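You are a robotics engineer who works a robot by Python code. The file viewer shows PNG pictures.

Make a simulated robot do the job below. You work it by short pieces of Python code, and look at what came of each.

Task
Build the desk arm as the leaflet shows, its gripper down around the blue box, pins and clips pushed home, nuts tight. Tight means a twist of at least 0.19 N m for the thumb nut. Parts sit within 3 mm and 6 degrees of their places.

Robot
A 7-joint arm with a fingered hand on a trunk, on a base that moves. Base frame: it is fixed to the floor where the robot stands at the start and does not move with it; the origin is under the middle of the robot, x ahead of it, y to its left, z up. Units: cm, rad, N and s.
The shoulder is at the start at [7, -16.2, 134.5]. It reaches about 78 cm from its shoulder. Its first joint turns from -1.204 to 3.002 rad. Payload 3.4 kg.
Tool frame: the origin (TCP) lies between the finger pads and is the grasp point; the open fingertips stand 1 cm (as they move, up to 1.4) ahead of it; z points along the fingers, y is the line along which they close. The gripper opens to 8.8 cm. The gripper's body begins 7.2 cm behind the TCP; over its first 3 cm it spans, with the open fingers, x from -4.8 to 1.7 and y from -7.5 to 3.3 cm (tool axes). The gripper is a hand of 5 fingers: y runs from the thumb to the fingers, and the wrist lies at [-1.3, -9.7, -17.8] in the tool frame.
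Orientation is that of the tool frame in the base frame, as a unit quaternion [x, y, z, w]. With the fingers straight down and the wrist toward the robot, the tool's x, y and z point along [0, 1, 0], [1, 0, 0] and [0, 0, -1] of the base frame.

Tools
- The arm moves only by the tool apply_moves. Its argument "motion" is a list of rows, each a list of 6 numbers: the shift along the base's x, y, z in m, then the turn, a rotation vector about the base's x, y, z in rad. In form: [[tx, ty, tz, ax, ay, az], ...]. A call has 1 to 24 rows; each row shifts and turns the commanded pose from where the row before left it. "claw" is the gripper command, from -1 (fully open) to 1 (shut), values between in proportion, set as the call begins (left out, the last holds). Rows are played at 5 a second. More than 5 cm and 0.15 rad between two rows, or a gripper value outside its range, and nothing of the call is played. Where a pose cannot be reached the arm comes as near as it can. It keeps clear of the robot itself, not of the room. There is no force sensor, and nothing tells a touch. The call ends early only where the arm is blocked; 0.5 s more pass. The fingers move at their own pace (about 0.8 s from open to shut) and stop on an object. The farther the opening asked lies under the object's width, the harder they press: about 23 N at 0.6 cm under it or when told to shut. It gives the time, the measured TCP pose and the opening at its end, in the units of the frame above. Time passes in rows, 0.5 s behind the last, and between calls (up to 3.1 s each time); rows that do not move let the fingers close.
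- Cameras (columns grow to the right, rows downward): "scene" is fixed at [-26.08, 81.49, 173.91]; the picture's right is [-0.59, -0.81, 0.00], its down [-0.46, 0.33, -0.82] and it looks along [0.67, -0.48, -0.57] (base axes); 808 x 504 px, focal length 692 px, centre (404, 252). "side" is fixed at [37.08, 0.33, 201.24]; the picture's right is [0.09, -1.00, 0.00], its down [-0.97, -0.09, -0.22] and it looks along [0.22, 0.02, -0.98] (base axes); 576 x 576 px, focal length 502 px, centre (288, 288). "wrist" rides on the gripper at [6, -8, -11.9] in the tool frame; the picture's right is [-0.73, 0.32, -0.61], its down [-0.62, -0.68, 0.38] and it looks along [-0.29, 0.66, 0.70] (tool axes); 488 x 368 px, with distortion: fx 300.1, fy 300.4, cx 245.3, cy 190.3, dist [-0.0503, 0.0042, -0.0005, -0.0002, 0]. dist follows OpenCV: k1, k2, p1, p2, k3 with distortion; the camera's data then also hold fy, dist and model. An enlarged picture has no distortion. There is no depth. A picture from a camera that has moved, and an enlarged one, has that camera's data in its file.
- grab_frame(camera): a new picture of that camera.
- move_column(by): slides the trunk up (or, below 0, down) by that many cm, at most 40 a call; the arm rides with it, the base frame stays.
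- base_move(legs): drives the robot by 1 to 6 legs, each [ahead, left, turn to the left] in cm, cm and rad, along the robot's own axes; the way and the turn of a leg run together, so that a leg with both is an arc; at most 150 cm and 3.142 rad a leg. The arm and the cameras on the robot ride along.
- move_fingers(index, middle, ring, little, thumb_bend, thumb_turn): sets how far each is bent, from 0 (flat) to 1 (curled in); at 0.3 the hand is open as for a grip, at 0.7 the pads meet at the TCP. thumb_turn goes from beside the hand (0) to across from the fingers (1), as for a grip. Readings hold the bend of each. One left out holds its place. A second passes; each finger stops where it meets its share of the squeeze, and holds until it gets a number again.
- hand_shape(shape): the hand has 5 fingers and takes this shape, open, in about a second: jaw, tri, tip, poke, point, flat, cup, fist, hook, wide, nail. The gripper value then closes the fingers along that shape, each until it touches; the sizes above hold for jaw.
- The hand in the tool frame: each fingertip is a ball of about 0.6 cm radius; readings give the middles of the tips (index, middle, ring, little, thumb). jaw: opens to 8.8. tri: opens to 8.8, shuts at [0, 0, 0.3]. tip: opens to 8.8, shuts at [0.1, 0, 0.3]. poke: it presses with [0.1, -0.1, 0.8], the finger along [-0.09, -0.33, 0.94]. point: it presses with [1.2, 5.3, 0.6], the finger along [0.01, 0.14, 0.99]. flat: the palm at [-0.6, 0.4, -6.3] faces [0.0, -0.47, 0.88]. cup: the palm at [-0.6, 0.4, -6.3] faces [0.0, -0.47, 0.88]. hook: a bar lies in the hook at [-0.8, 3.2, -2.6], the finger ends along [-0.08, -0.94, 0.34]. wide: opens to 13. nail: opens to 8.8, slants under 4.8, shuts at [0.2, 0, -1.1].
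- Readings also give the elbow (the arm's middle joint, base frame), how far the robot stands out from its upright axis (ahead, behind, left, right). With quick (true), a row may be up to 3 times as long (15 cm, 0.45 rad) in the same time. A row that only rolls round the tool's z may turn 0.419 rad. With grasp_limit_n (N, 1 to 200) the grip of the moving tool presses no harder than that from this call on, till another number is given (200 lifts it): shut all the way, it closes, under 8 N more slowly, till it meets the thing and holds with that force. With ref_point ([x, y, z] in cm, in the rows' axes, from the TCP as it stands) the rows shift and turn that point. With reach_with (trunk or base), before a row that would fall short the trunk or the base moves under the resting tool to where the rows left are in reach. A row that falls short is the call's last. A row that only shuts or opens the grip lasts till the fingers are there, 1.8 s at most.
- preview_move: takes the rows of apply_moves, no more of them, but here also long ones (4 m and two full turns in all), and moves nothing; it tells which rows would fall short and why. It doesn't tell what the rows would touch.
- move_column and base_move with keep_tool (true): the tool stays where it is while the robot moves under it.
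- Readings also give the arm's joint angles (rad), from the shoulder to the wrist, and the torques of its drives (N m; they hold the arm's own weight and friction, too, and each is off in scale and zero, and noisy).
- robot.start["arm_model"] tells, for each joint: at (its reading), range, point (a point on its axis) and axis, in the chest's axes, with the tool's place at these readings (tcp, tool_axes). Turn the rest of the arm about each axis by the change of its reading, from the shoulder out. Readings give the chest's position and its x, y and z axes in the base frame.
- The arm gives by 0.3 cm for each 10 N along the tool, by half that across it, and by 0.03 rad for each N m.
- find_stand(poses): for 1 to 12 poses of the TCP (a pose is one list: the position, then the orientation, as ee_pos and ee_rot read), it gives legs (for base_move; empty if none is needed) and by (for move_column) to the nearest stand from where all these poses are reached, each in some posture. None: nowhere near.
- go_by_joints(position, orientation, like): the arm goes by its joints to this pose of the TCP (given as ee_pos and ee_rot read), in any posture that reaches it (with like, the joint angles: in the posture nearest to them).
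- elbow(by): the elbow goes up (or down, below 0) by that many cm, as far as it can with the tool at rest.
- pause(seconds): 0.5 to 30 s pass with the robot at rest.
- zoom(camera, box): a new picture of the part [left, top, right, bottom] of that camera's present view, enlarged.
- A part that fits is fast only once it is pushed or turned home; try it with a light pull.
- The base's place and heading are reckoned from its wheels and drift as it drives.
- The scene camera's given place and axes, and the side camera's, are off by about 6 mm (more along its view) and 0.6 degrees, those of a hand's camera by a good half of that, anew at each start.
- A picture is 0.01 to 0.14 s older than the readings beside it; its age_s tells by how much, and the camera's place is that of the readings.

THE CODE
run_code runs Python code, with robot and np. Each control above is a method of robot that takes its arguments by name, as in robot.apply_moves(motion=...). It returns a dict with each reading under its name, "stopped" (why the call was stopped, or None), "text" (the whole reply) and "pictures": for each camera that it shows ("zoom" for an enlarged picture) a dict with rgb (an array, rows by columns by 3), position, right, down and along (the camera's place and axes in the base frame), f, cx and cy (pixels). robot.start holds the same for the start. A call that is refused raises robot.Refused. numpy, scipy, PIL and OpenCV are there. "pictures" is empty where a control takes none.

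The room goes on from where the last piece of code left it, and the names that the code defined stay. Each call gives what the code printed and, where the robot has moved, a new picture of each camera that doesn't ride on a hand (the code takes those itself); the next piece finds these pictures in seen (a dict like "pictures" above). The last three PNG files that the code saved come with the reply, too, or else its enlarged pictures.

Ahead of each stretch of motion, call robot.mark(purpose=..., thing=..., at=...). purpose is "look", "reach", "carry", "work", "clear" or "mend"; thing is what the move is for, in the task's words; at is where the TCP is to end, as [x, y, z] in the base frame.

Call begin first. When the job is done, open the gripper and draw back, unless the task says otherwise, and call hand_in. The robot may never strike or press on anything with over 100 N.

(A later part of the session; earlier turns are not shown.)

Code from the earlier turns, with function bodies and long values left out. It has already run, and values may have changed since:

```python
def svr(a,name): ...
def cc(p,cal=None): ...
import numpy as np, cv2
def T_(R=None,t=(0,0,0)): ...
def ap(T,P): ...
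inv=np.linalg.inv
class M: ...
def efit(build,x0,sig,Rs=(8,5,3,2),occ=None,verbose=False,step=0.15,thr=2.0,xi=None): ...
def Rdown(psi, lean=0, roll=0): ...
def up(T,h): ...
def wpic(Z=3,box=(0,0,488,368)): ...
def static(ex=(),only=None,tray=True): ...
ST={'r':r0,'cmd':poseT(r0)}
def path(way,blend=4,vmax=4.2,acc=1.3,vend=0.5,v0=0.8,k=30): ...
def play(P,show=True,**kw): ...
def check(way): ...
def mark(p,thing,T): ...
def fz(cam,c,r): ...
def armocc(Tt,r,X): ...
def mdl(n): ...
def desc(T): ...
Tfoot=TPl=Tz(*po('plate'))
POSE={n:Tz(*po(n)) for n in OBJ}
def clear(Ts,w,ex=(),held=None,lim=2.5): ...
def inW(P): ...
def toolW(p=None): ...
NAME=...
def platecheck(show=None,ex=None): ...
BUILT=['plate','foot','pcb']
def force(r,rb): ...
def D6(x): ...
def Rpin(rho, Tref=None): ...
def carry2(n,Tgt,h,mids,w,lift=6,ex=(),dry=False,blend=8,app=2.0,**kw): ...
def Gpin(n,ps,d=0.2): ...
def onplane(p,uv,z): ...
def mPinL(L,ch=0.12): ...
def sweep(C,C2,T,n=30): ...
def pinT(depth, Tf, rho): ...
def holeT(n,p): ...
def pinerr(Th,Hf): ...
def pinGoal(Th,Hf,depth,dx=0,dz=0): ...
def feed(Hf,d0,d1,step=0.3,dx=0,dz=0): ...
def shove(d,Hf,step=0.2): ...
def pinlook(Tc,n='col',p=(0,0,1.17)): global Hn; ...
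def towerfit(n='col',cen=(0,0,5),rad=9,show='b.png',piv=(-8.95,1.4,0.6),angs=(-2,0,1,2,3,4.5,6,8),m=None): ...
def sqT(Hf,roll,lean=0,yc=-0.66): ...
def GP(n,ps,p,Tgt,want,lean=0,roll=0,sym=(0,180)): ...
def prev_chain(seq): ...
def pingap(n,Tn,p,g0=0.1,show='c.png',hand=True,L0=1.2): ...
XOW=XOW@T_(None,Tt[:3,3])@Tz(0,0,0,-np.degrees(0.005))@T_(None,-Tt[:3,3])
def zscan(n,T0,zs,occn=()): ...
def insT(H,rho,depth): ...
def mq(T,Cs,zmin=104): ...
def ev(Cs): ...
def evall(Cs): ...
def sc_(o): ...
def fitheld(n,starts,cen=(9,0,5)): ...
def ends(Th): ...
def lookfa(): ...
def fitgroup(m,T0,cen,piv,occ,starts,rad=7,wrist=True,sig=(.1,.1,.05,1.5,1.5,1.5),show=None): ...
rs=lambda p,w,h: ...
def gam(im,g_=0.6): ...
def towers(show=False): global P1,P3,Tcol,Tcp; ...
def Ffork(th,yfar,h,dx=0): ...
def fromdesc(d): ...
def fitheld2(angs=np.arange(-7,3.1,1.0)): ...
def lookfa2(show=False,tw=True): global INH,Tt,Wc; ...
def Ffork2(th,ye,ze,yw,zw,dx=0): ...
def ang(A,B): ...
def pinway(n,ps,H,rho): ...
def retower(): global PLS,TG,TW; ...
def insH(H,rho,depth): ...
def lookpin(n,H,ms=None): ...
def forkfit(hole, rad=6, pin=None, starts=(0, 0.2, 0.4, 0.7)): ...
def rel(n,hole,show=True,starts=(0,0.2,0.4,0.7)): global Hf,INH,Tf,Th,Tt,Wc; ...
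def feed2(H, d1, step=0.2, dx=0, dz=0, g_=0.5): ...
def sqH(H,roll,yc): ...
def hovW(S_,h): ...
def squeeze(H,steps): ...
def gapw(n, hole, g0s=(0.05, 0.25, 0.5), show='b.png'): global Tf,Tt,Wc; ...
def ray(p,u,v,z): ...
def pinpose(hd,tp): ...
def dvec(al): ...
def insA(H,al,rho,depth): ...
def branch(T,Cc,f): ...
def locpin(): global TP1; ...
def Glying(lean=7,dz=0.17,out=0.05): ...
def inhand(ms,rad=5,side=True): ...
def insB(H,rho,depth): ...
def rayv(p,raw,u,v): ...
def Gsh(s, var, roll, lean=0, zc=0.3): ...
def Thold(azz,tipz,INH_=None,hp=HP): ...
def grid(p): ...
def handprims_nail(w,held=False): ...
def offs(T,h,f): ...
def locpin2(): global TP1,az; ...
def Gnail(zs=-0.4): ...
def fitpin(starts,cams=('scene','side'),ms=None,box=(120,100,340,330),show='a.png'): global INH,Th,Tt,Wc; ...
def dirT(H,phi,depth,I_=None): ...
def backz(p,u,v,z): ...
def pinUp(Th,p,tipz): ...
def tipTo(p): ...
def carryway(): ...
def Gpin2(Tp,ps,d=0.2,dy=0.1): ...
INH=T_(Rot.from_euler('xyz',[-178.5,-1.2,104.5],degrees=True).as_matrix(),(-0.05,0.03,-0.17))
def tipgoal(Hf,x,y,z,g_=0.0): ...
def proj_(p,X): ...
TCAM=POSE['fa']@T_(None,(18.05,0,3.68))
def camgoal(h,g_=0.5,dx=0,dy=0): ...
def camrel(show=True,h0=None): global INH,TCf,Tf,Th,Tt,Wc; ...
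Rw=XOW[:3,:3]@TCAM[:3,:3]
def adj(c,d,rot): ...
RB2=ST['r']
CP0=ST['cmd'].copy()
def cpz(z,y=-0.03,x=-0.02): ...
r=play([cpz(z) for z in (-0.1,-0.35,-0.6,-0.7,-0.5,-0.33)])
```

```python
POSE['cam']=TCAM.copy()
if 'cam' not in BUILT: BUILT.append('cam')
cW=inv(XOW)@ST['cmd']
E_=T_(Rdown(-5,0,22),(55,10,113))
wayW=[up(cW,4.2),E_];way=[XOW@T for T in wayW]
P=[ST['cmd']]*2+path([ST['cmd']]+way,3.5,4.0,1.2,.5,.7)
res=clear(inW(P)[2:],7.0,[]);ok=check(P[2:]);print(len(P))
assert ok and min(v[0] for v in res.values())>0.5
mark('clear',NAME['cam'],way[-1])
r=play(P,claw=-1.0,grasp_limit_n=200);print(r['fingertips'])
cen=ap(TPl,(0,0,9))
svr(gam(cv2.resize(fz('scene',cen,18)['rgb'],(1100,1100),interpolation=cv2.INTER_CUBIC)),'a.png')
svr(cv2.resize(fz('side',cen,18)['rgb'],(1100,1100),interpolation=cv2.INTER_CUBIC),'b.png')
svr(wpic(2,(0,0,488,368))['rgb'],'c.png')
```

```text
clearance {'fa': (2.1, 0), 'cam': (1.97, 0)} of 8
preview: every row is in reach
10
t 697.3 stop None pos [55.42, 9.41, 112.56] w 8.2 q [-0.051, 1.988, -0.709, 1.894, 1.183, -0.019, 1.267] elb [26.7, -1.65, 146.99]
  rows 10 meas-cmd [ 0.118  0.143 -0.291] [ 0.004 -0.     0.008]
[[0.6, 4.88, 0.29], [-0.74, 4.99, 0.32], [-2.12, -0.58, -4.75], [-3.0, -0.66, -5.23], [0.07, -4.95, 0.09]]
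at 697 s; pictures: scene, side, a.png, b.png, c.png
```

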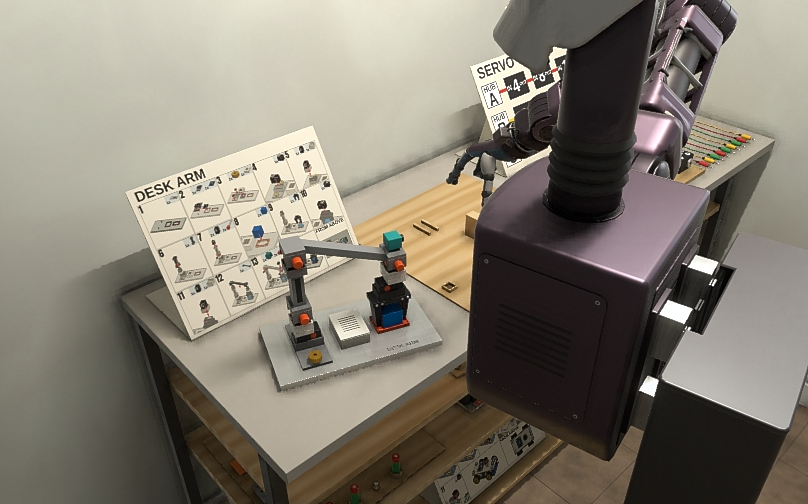

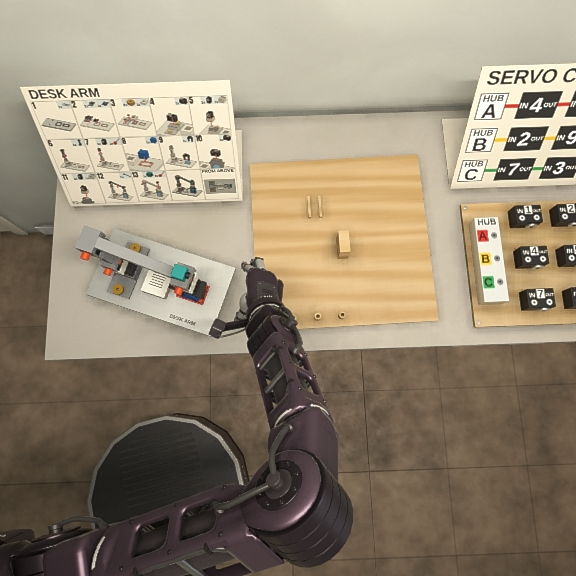

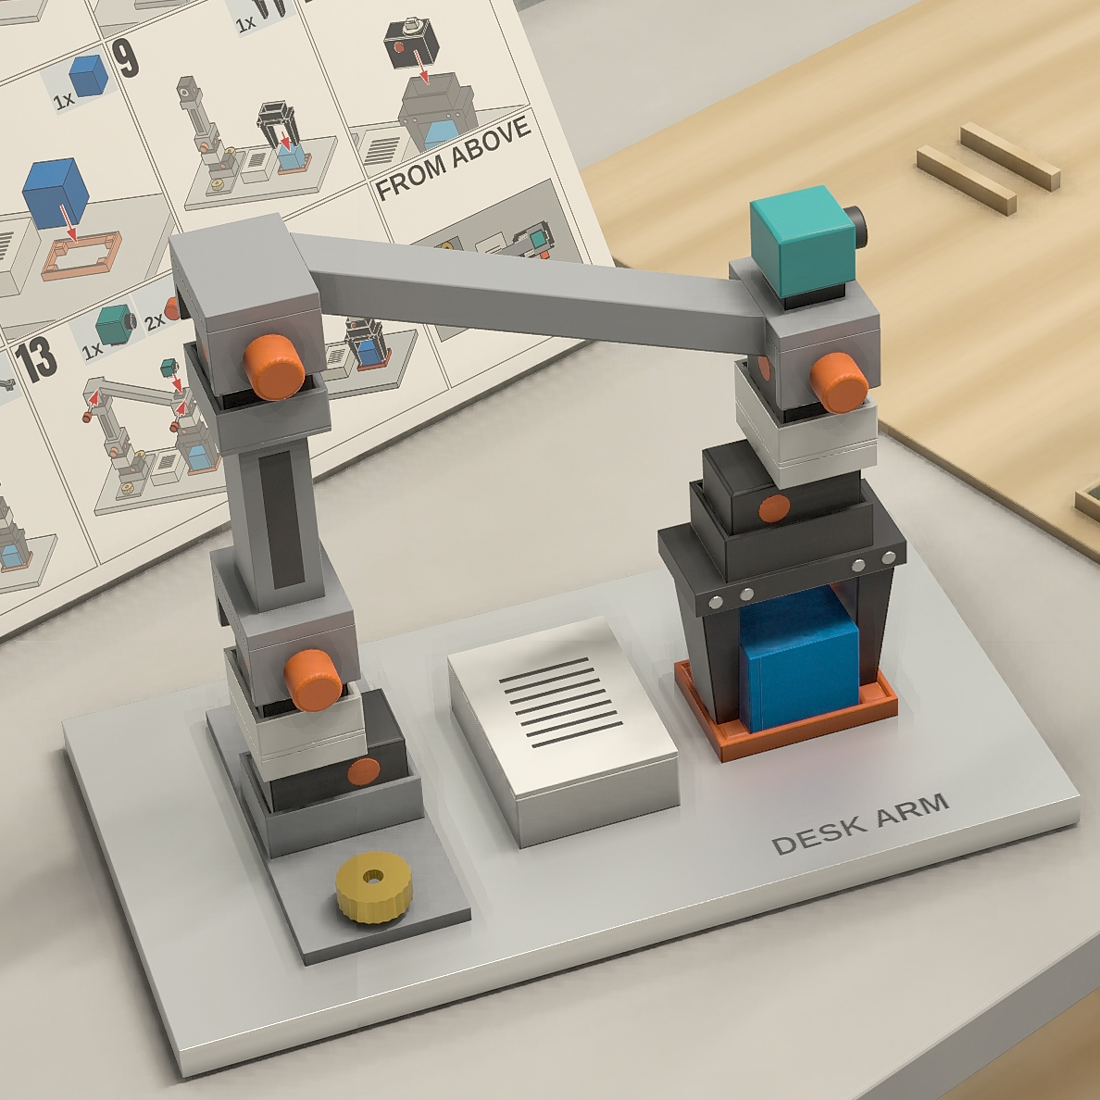

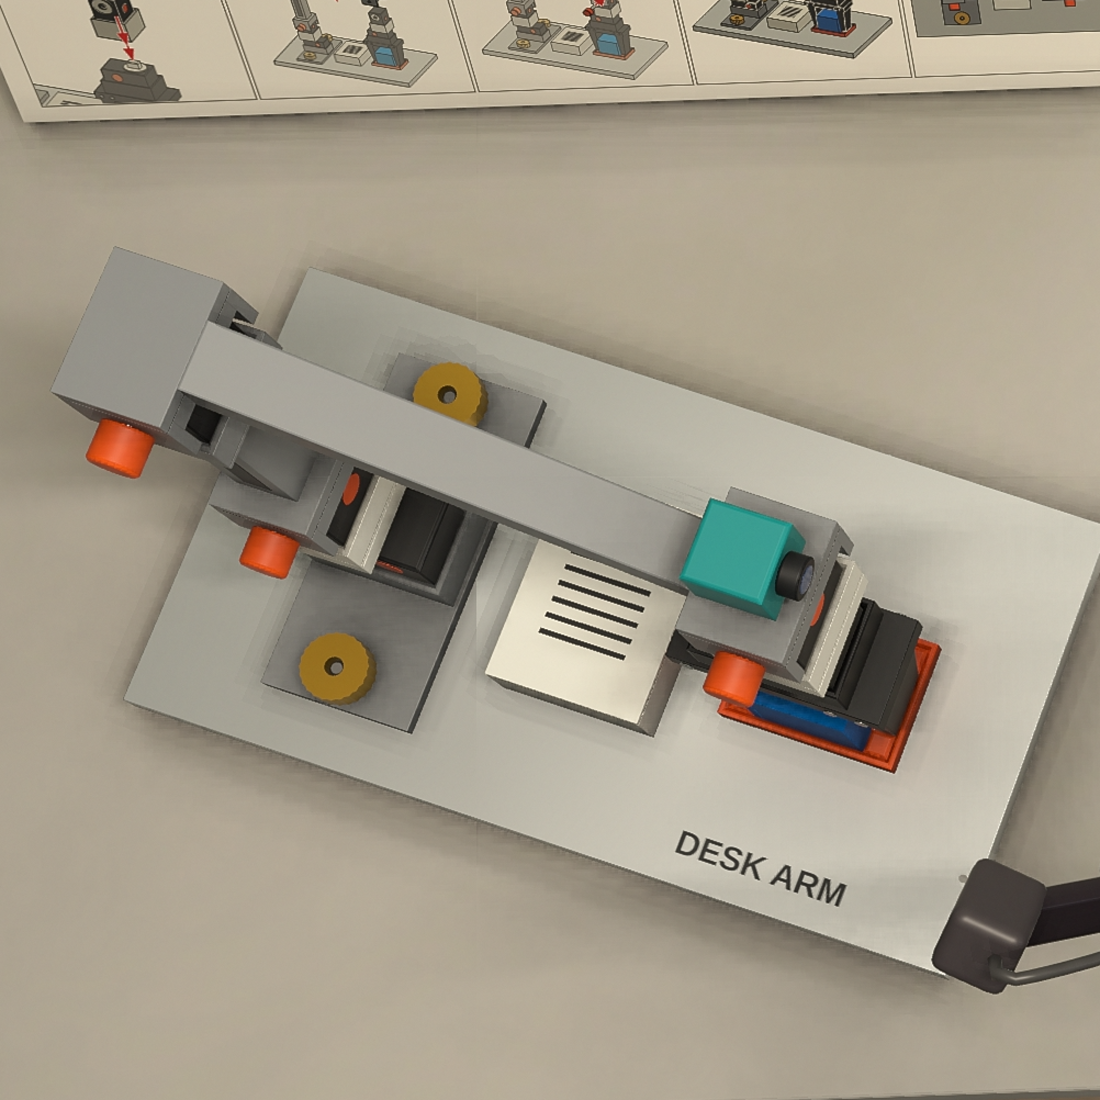

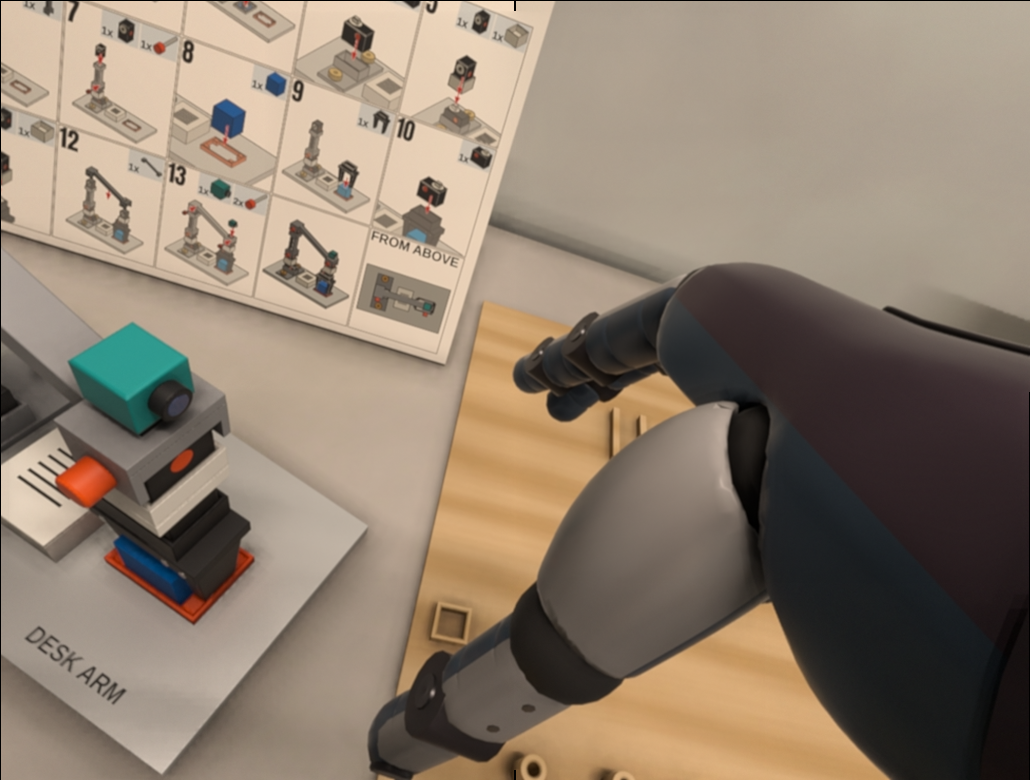

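```python
platecheck()
o_=M().add(armocc(toolW(),ST['r'],XOW))
def finalfit(n,cen,rad):
    T0=POSE[n];ps=[cc(fz(k,ap(T0,cen),rad)) for k in ('scene','side')];o=M().add(o_).add(static(only=[k for k in BUILT if k!=n],tray=False));m=mdl(n)
    B=T0@T_(None,cen);X=lambda x:B@D6(x)@inv(B)@T0
    x,i=efit(lambda x:[(p,m.moved(X(x)),o) for p in ps],np.zeros(6),(.15,.15,.15,1.5,1.5,2),Rs=(5,3,2))
    print(n.ljust(6),'in plate',desc(inv(TPl)@X(x)).round(2),'change',x.round(2),i['n'],round(i['inl'],2));return X(x)
FIN={}
for n,cen,rad in (('foot',(0,0,1),9),('cover',(0,0,1),6),('hsA',(0,0,1.5),5),('cp2',(0,0,1),4),('col',(0,0,6),9),('box',(0,0,2),4),('gr',(0,0,4),6),('hsB',(0,0,1.5),5),('cp1',(0,0,1),4),('fa',(9,0,5),14),('cam',(0,0,1),3)):
    try: FIN[n]=finalfit(n,cen,rad)
    except Exception as e: print(n,'ERR',e)
print('cam on fork',desc(inv(FIN['fa'])@FIN['cam']).round(2))
Tf=forkfit((18.05,0,1.17),starts=(0,));pingap('fa',Tf,(18.05,0,1.17),g0=0.06,show='a.png')
hE=(inv(POSE['fa'])@POSE['pin0'])[:3,3];print(hE)
Te=forkfit((0,0,round(hE[2],2)),starts=(0,));pingap('fa',Te,(0,0,round(hE[2],2)),g0=0.06,show='b.png')
hS=(inv(POSE['col'])@POSE['pin2'])[:3,3];print(hS)
pingap('col',FIN['col'],(0,0,round(hS[2],2)),g0=0.06,show='c.png')
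```

```text
plate shift [-0.004 -0.008  0.038] [630, 564] 0.7495812395309883
foot   in plate [  -8.1    -0.02    0.02   -0.1    -0.15 -179.97] change [-0.03  0.02  0.02 -0.1  -0.15  0.03] [397, 335] 0.92
cover  in plate [ -0.     0.01   0.01   0.01  -0.04 179.94] change [-0.01  0.   -0.01  0.13  0.08 -0.13] [278, 191] 0.95
hsA    in plate [ -8.06  -0.03   0.61  -0.37   0.62 179.94] change [ 0.01  0.01  0.   -0.27  0.15 -0.38] [86, 63] 0.91
cp2    in plate [-8.97 -0.03  4.25 -0.28  0.1   0.48] change [-0.01 -0.01 -0.   -0.36 -0.13 -0.41] [174, 87] 0.9
col    in plate [  -8.97    0.02    7.55   -0.06    0.08 -179.62] change [ 0.01 -0.01 -0.    0.01  0.06 -0.01] [569, 310] 0.83
box    in plate [  8.1   -0.07   0.03   0.14  -0.15 -90.52] change [ 0.02 -0.07 -0.02  0.26 -0.39 -0.21] [101, 71] 0.9
gr     in plate [  8.14  -0.02   0.01   0.03   0.29 179.89] change [ 0.   -0.02 -0.    0.   -0.01 -0.12] [660, 414] 0.78
hsB    in plate [ 8.17 -0.05  7.18 -0.73 -0.44 -0.46] change [ 0.01  0.02 -0.04 -0.25 -0.64  0.16] [89, 10] 0.93
cp1    in plate [  9.04  -0.06  10.87   0.42  -0.44 179.64] change [ 0.    0.02  0.02 -0.06 -0.24  0.31] [177, 127] 0.82
fa     in plate [-8.98  0.06 14.15  0.22 -0.07 -0.18] change [-0.    0.04  0.    0.13  0.02 -0.06] [634, 677] 0.94
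cam    in plate [ 9.05 -0.02 17.91 -0.23  0.53  0.16] change [-0.01  0.03  0.05 -0.32  0.63  0.28] [162, 166] 0.87
cam on fork [18.04 -0.01  3.73 -0.45  0.6   0.34]
fork moved [-0.009  0.037  0.001] [ 0.11  0.06 -0.05] [267, 349] 0.87
pin gap,dx,dz,dlen,r [ 0.073  0.024 -0.028  0.067  0.785] [0.021 0.011 0.019 0.026 0.011] [63, 68] 0.74
[ 0.   -3.59  6.81]
fork moved [ 0.002  0.042 -0.004] [0.05 0.05 0.02] [341, 328] 0.9
pin gap,dx,dz,dlen,r [ 0.091  0.004 -0.032  0.067  0.783] [0.021 0.009 0.018 0.024 0.009] [69, 66] 0.78
[-0.092  3.545  1.153]
pin gap,dx,dz,dlen,r [ 0.083  0.034 -0.027  0.064  0.787] [0.021 0.01  0.019 0.028 0.009] [65, 67] 0.83
at 697 s; pictures: a.png, b.png, c.png
```

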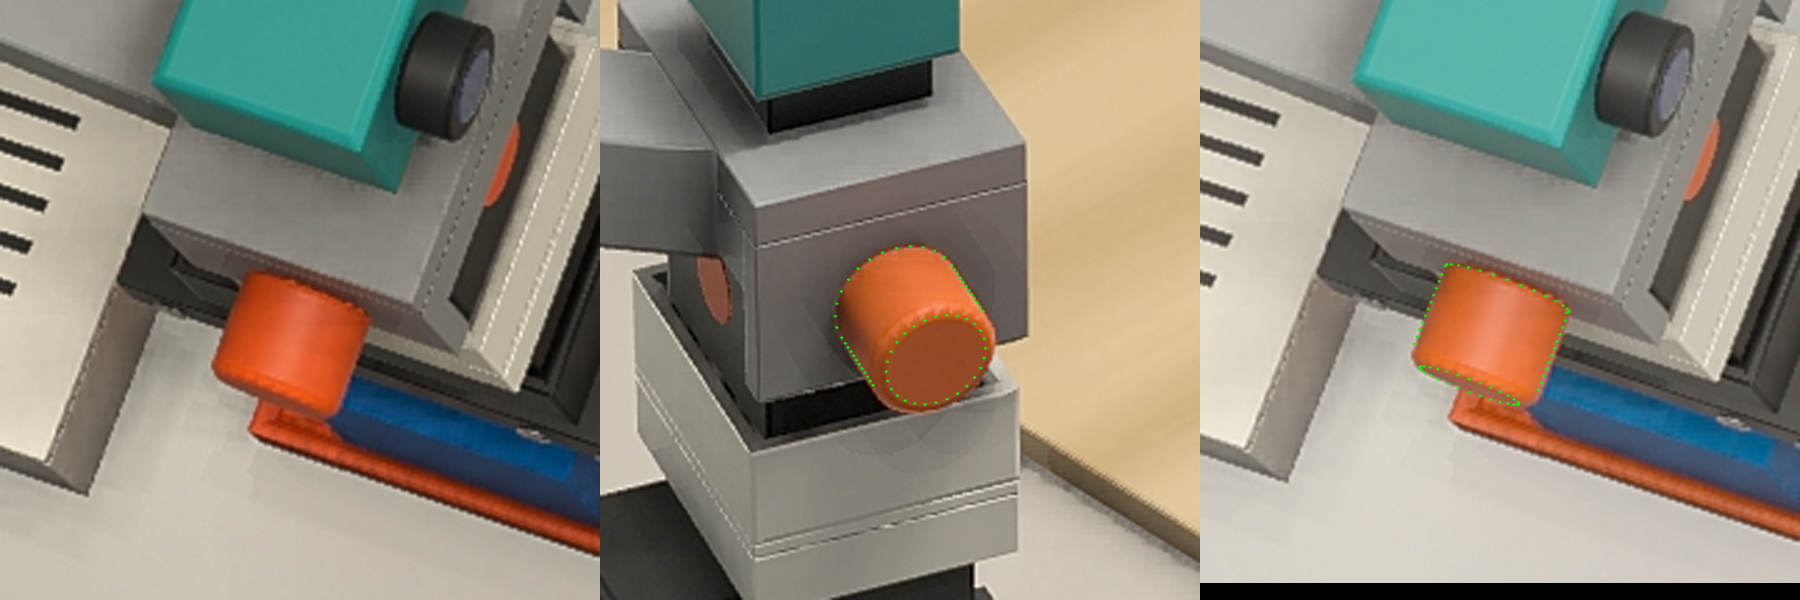

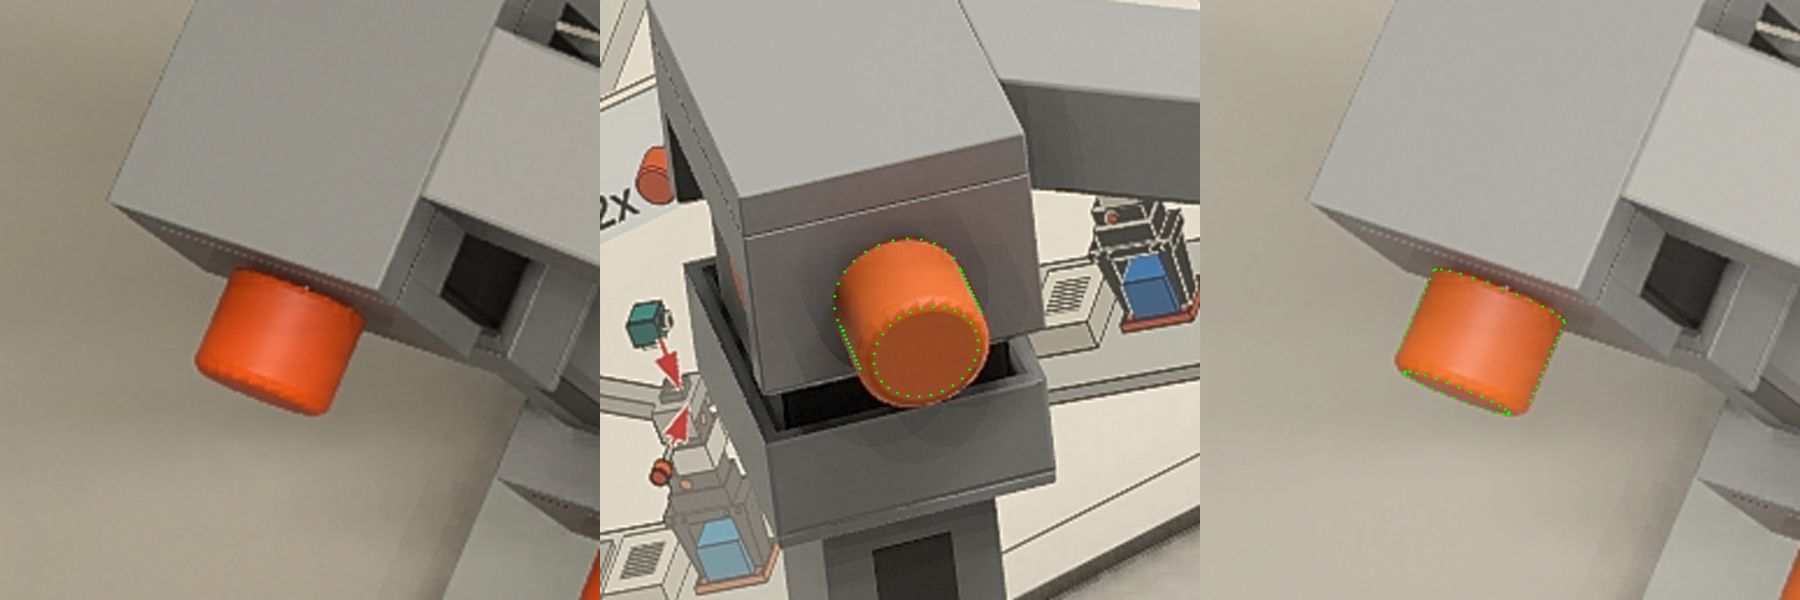

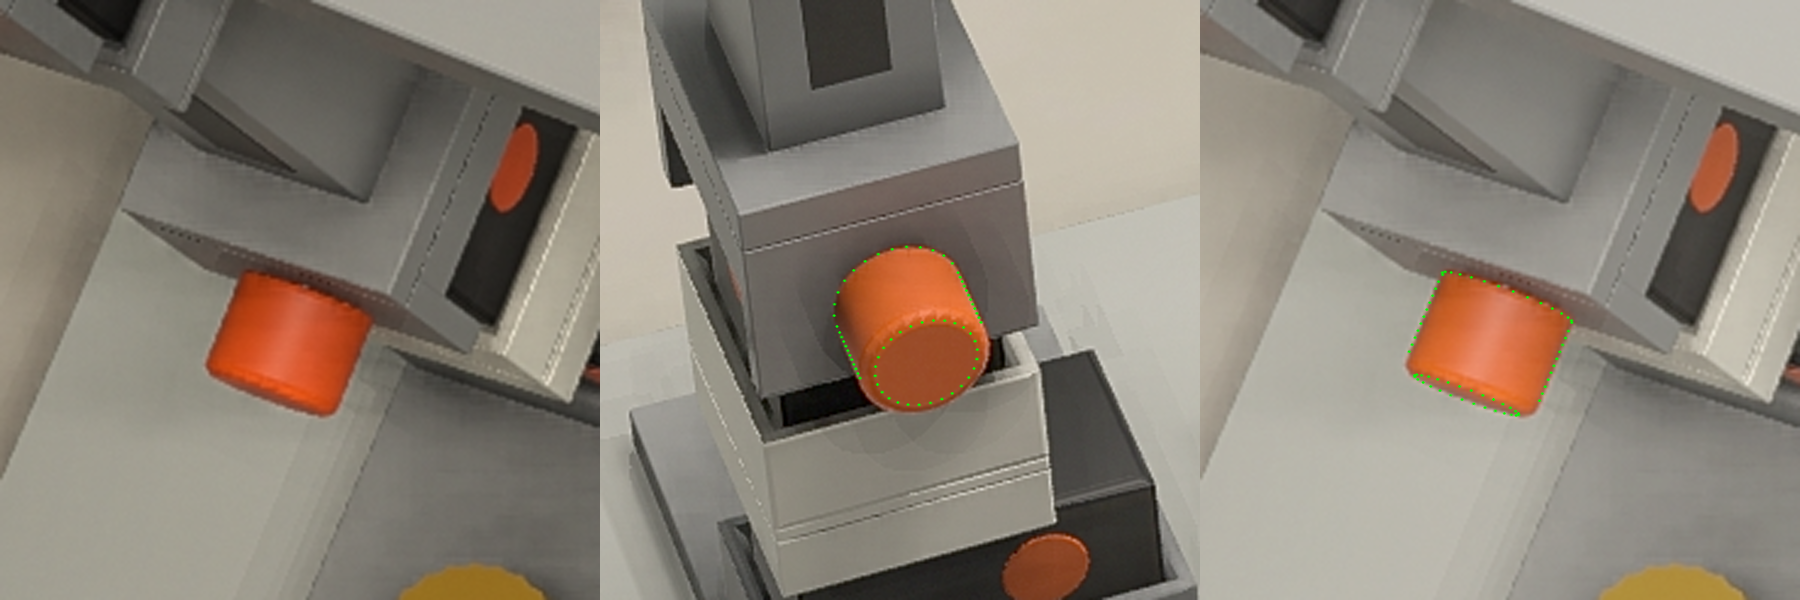

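```python
svr(gam(gam(cv2.resize(fz('scene',ap(TCAM,(0,0,0.2)),1.8)['rgb'],(800,800),interpolation=cv2.INTER_CUBIC))),'a.png')
z=robot.zoom(camera='wrist',box=[15,145,125,255])['pictures']['zoom']['rgb'];svr(gam(cv2.resize(z,(900,900),interpolation=cv2.INTER_CUBIC)),'b.png')
import glob,os
fs=sorted(glob.glob('*zoom*.png'),key=os.path.getmtime);print(len(fs),fs[-3:])
```

```text
0 []
at 697 s; pictures: a.png, b.png
```

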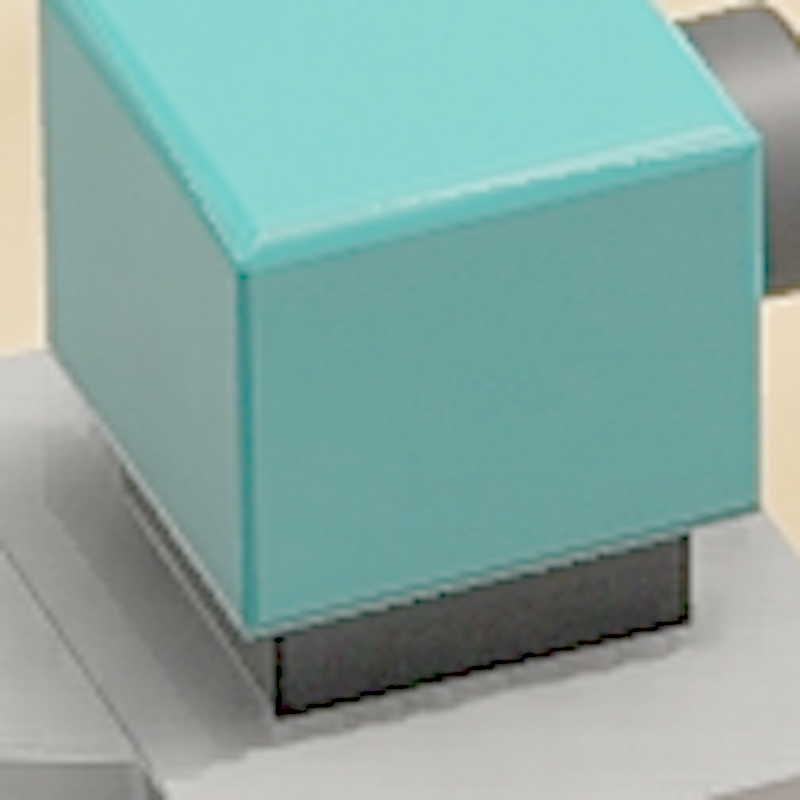

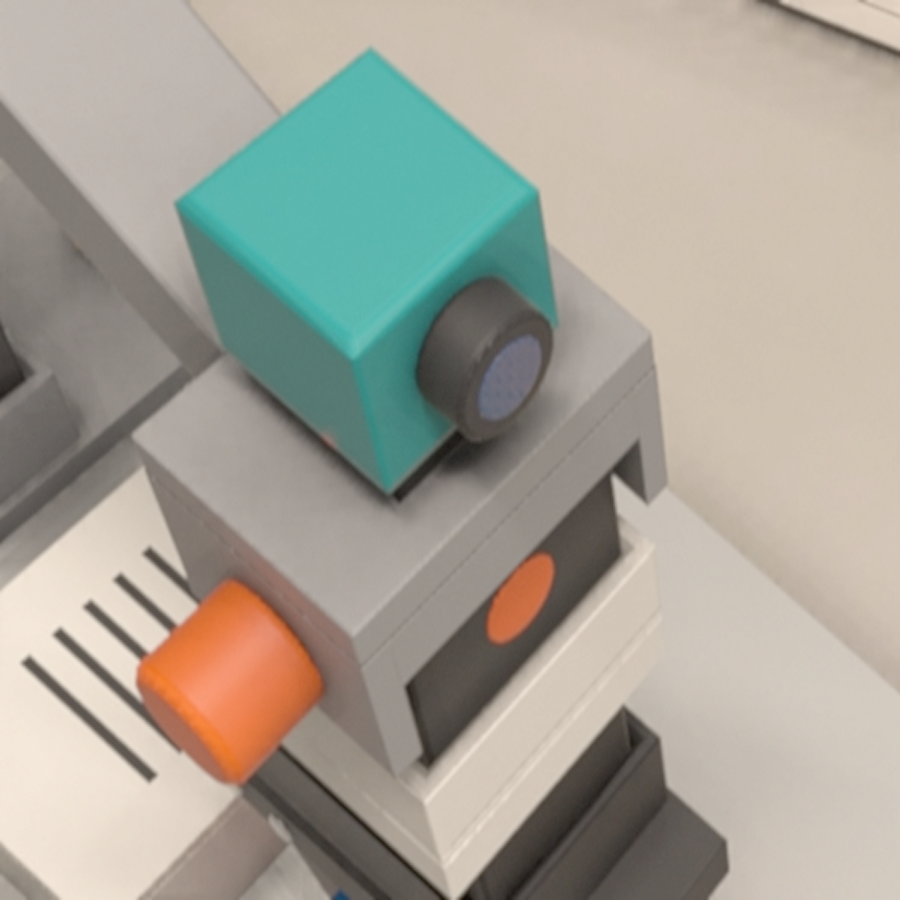

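Request:
hand_in()

```text
Handed in.
```

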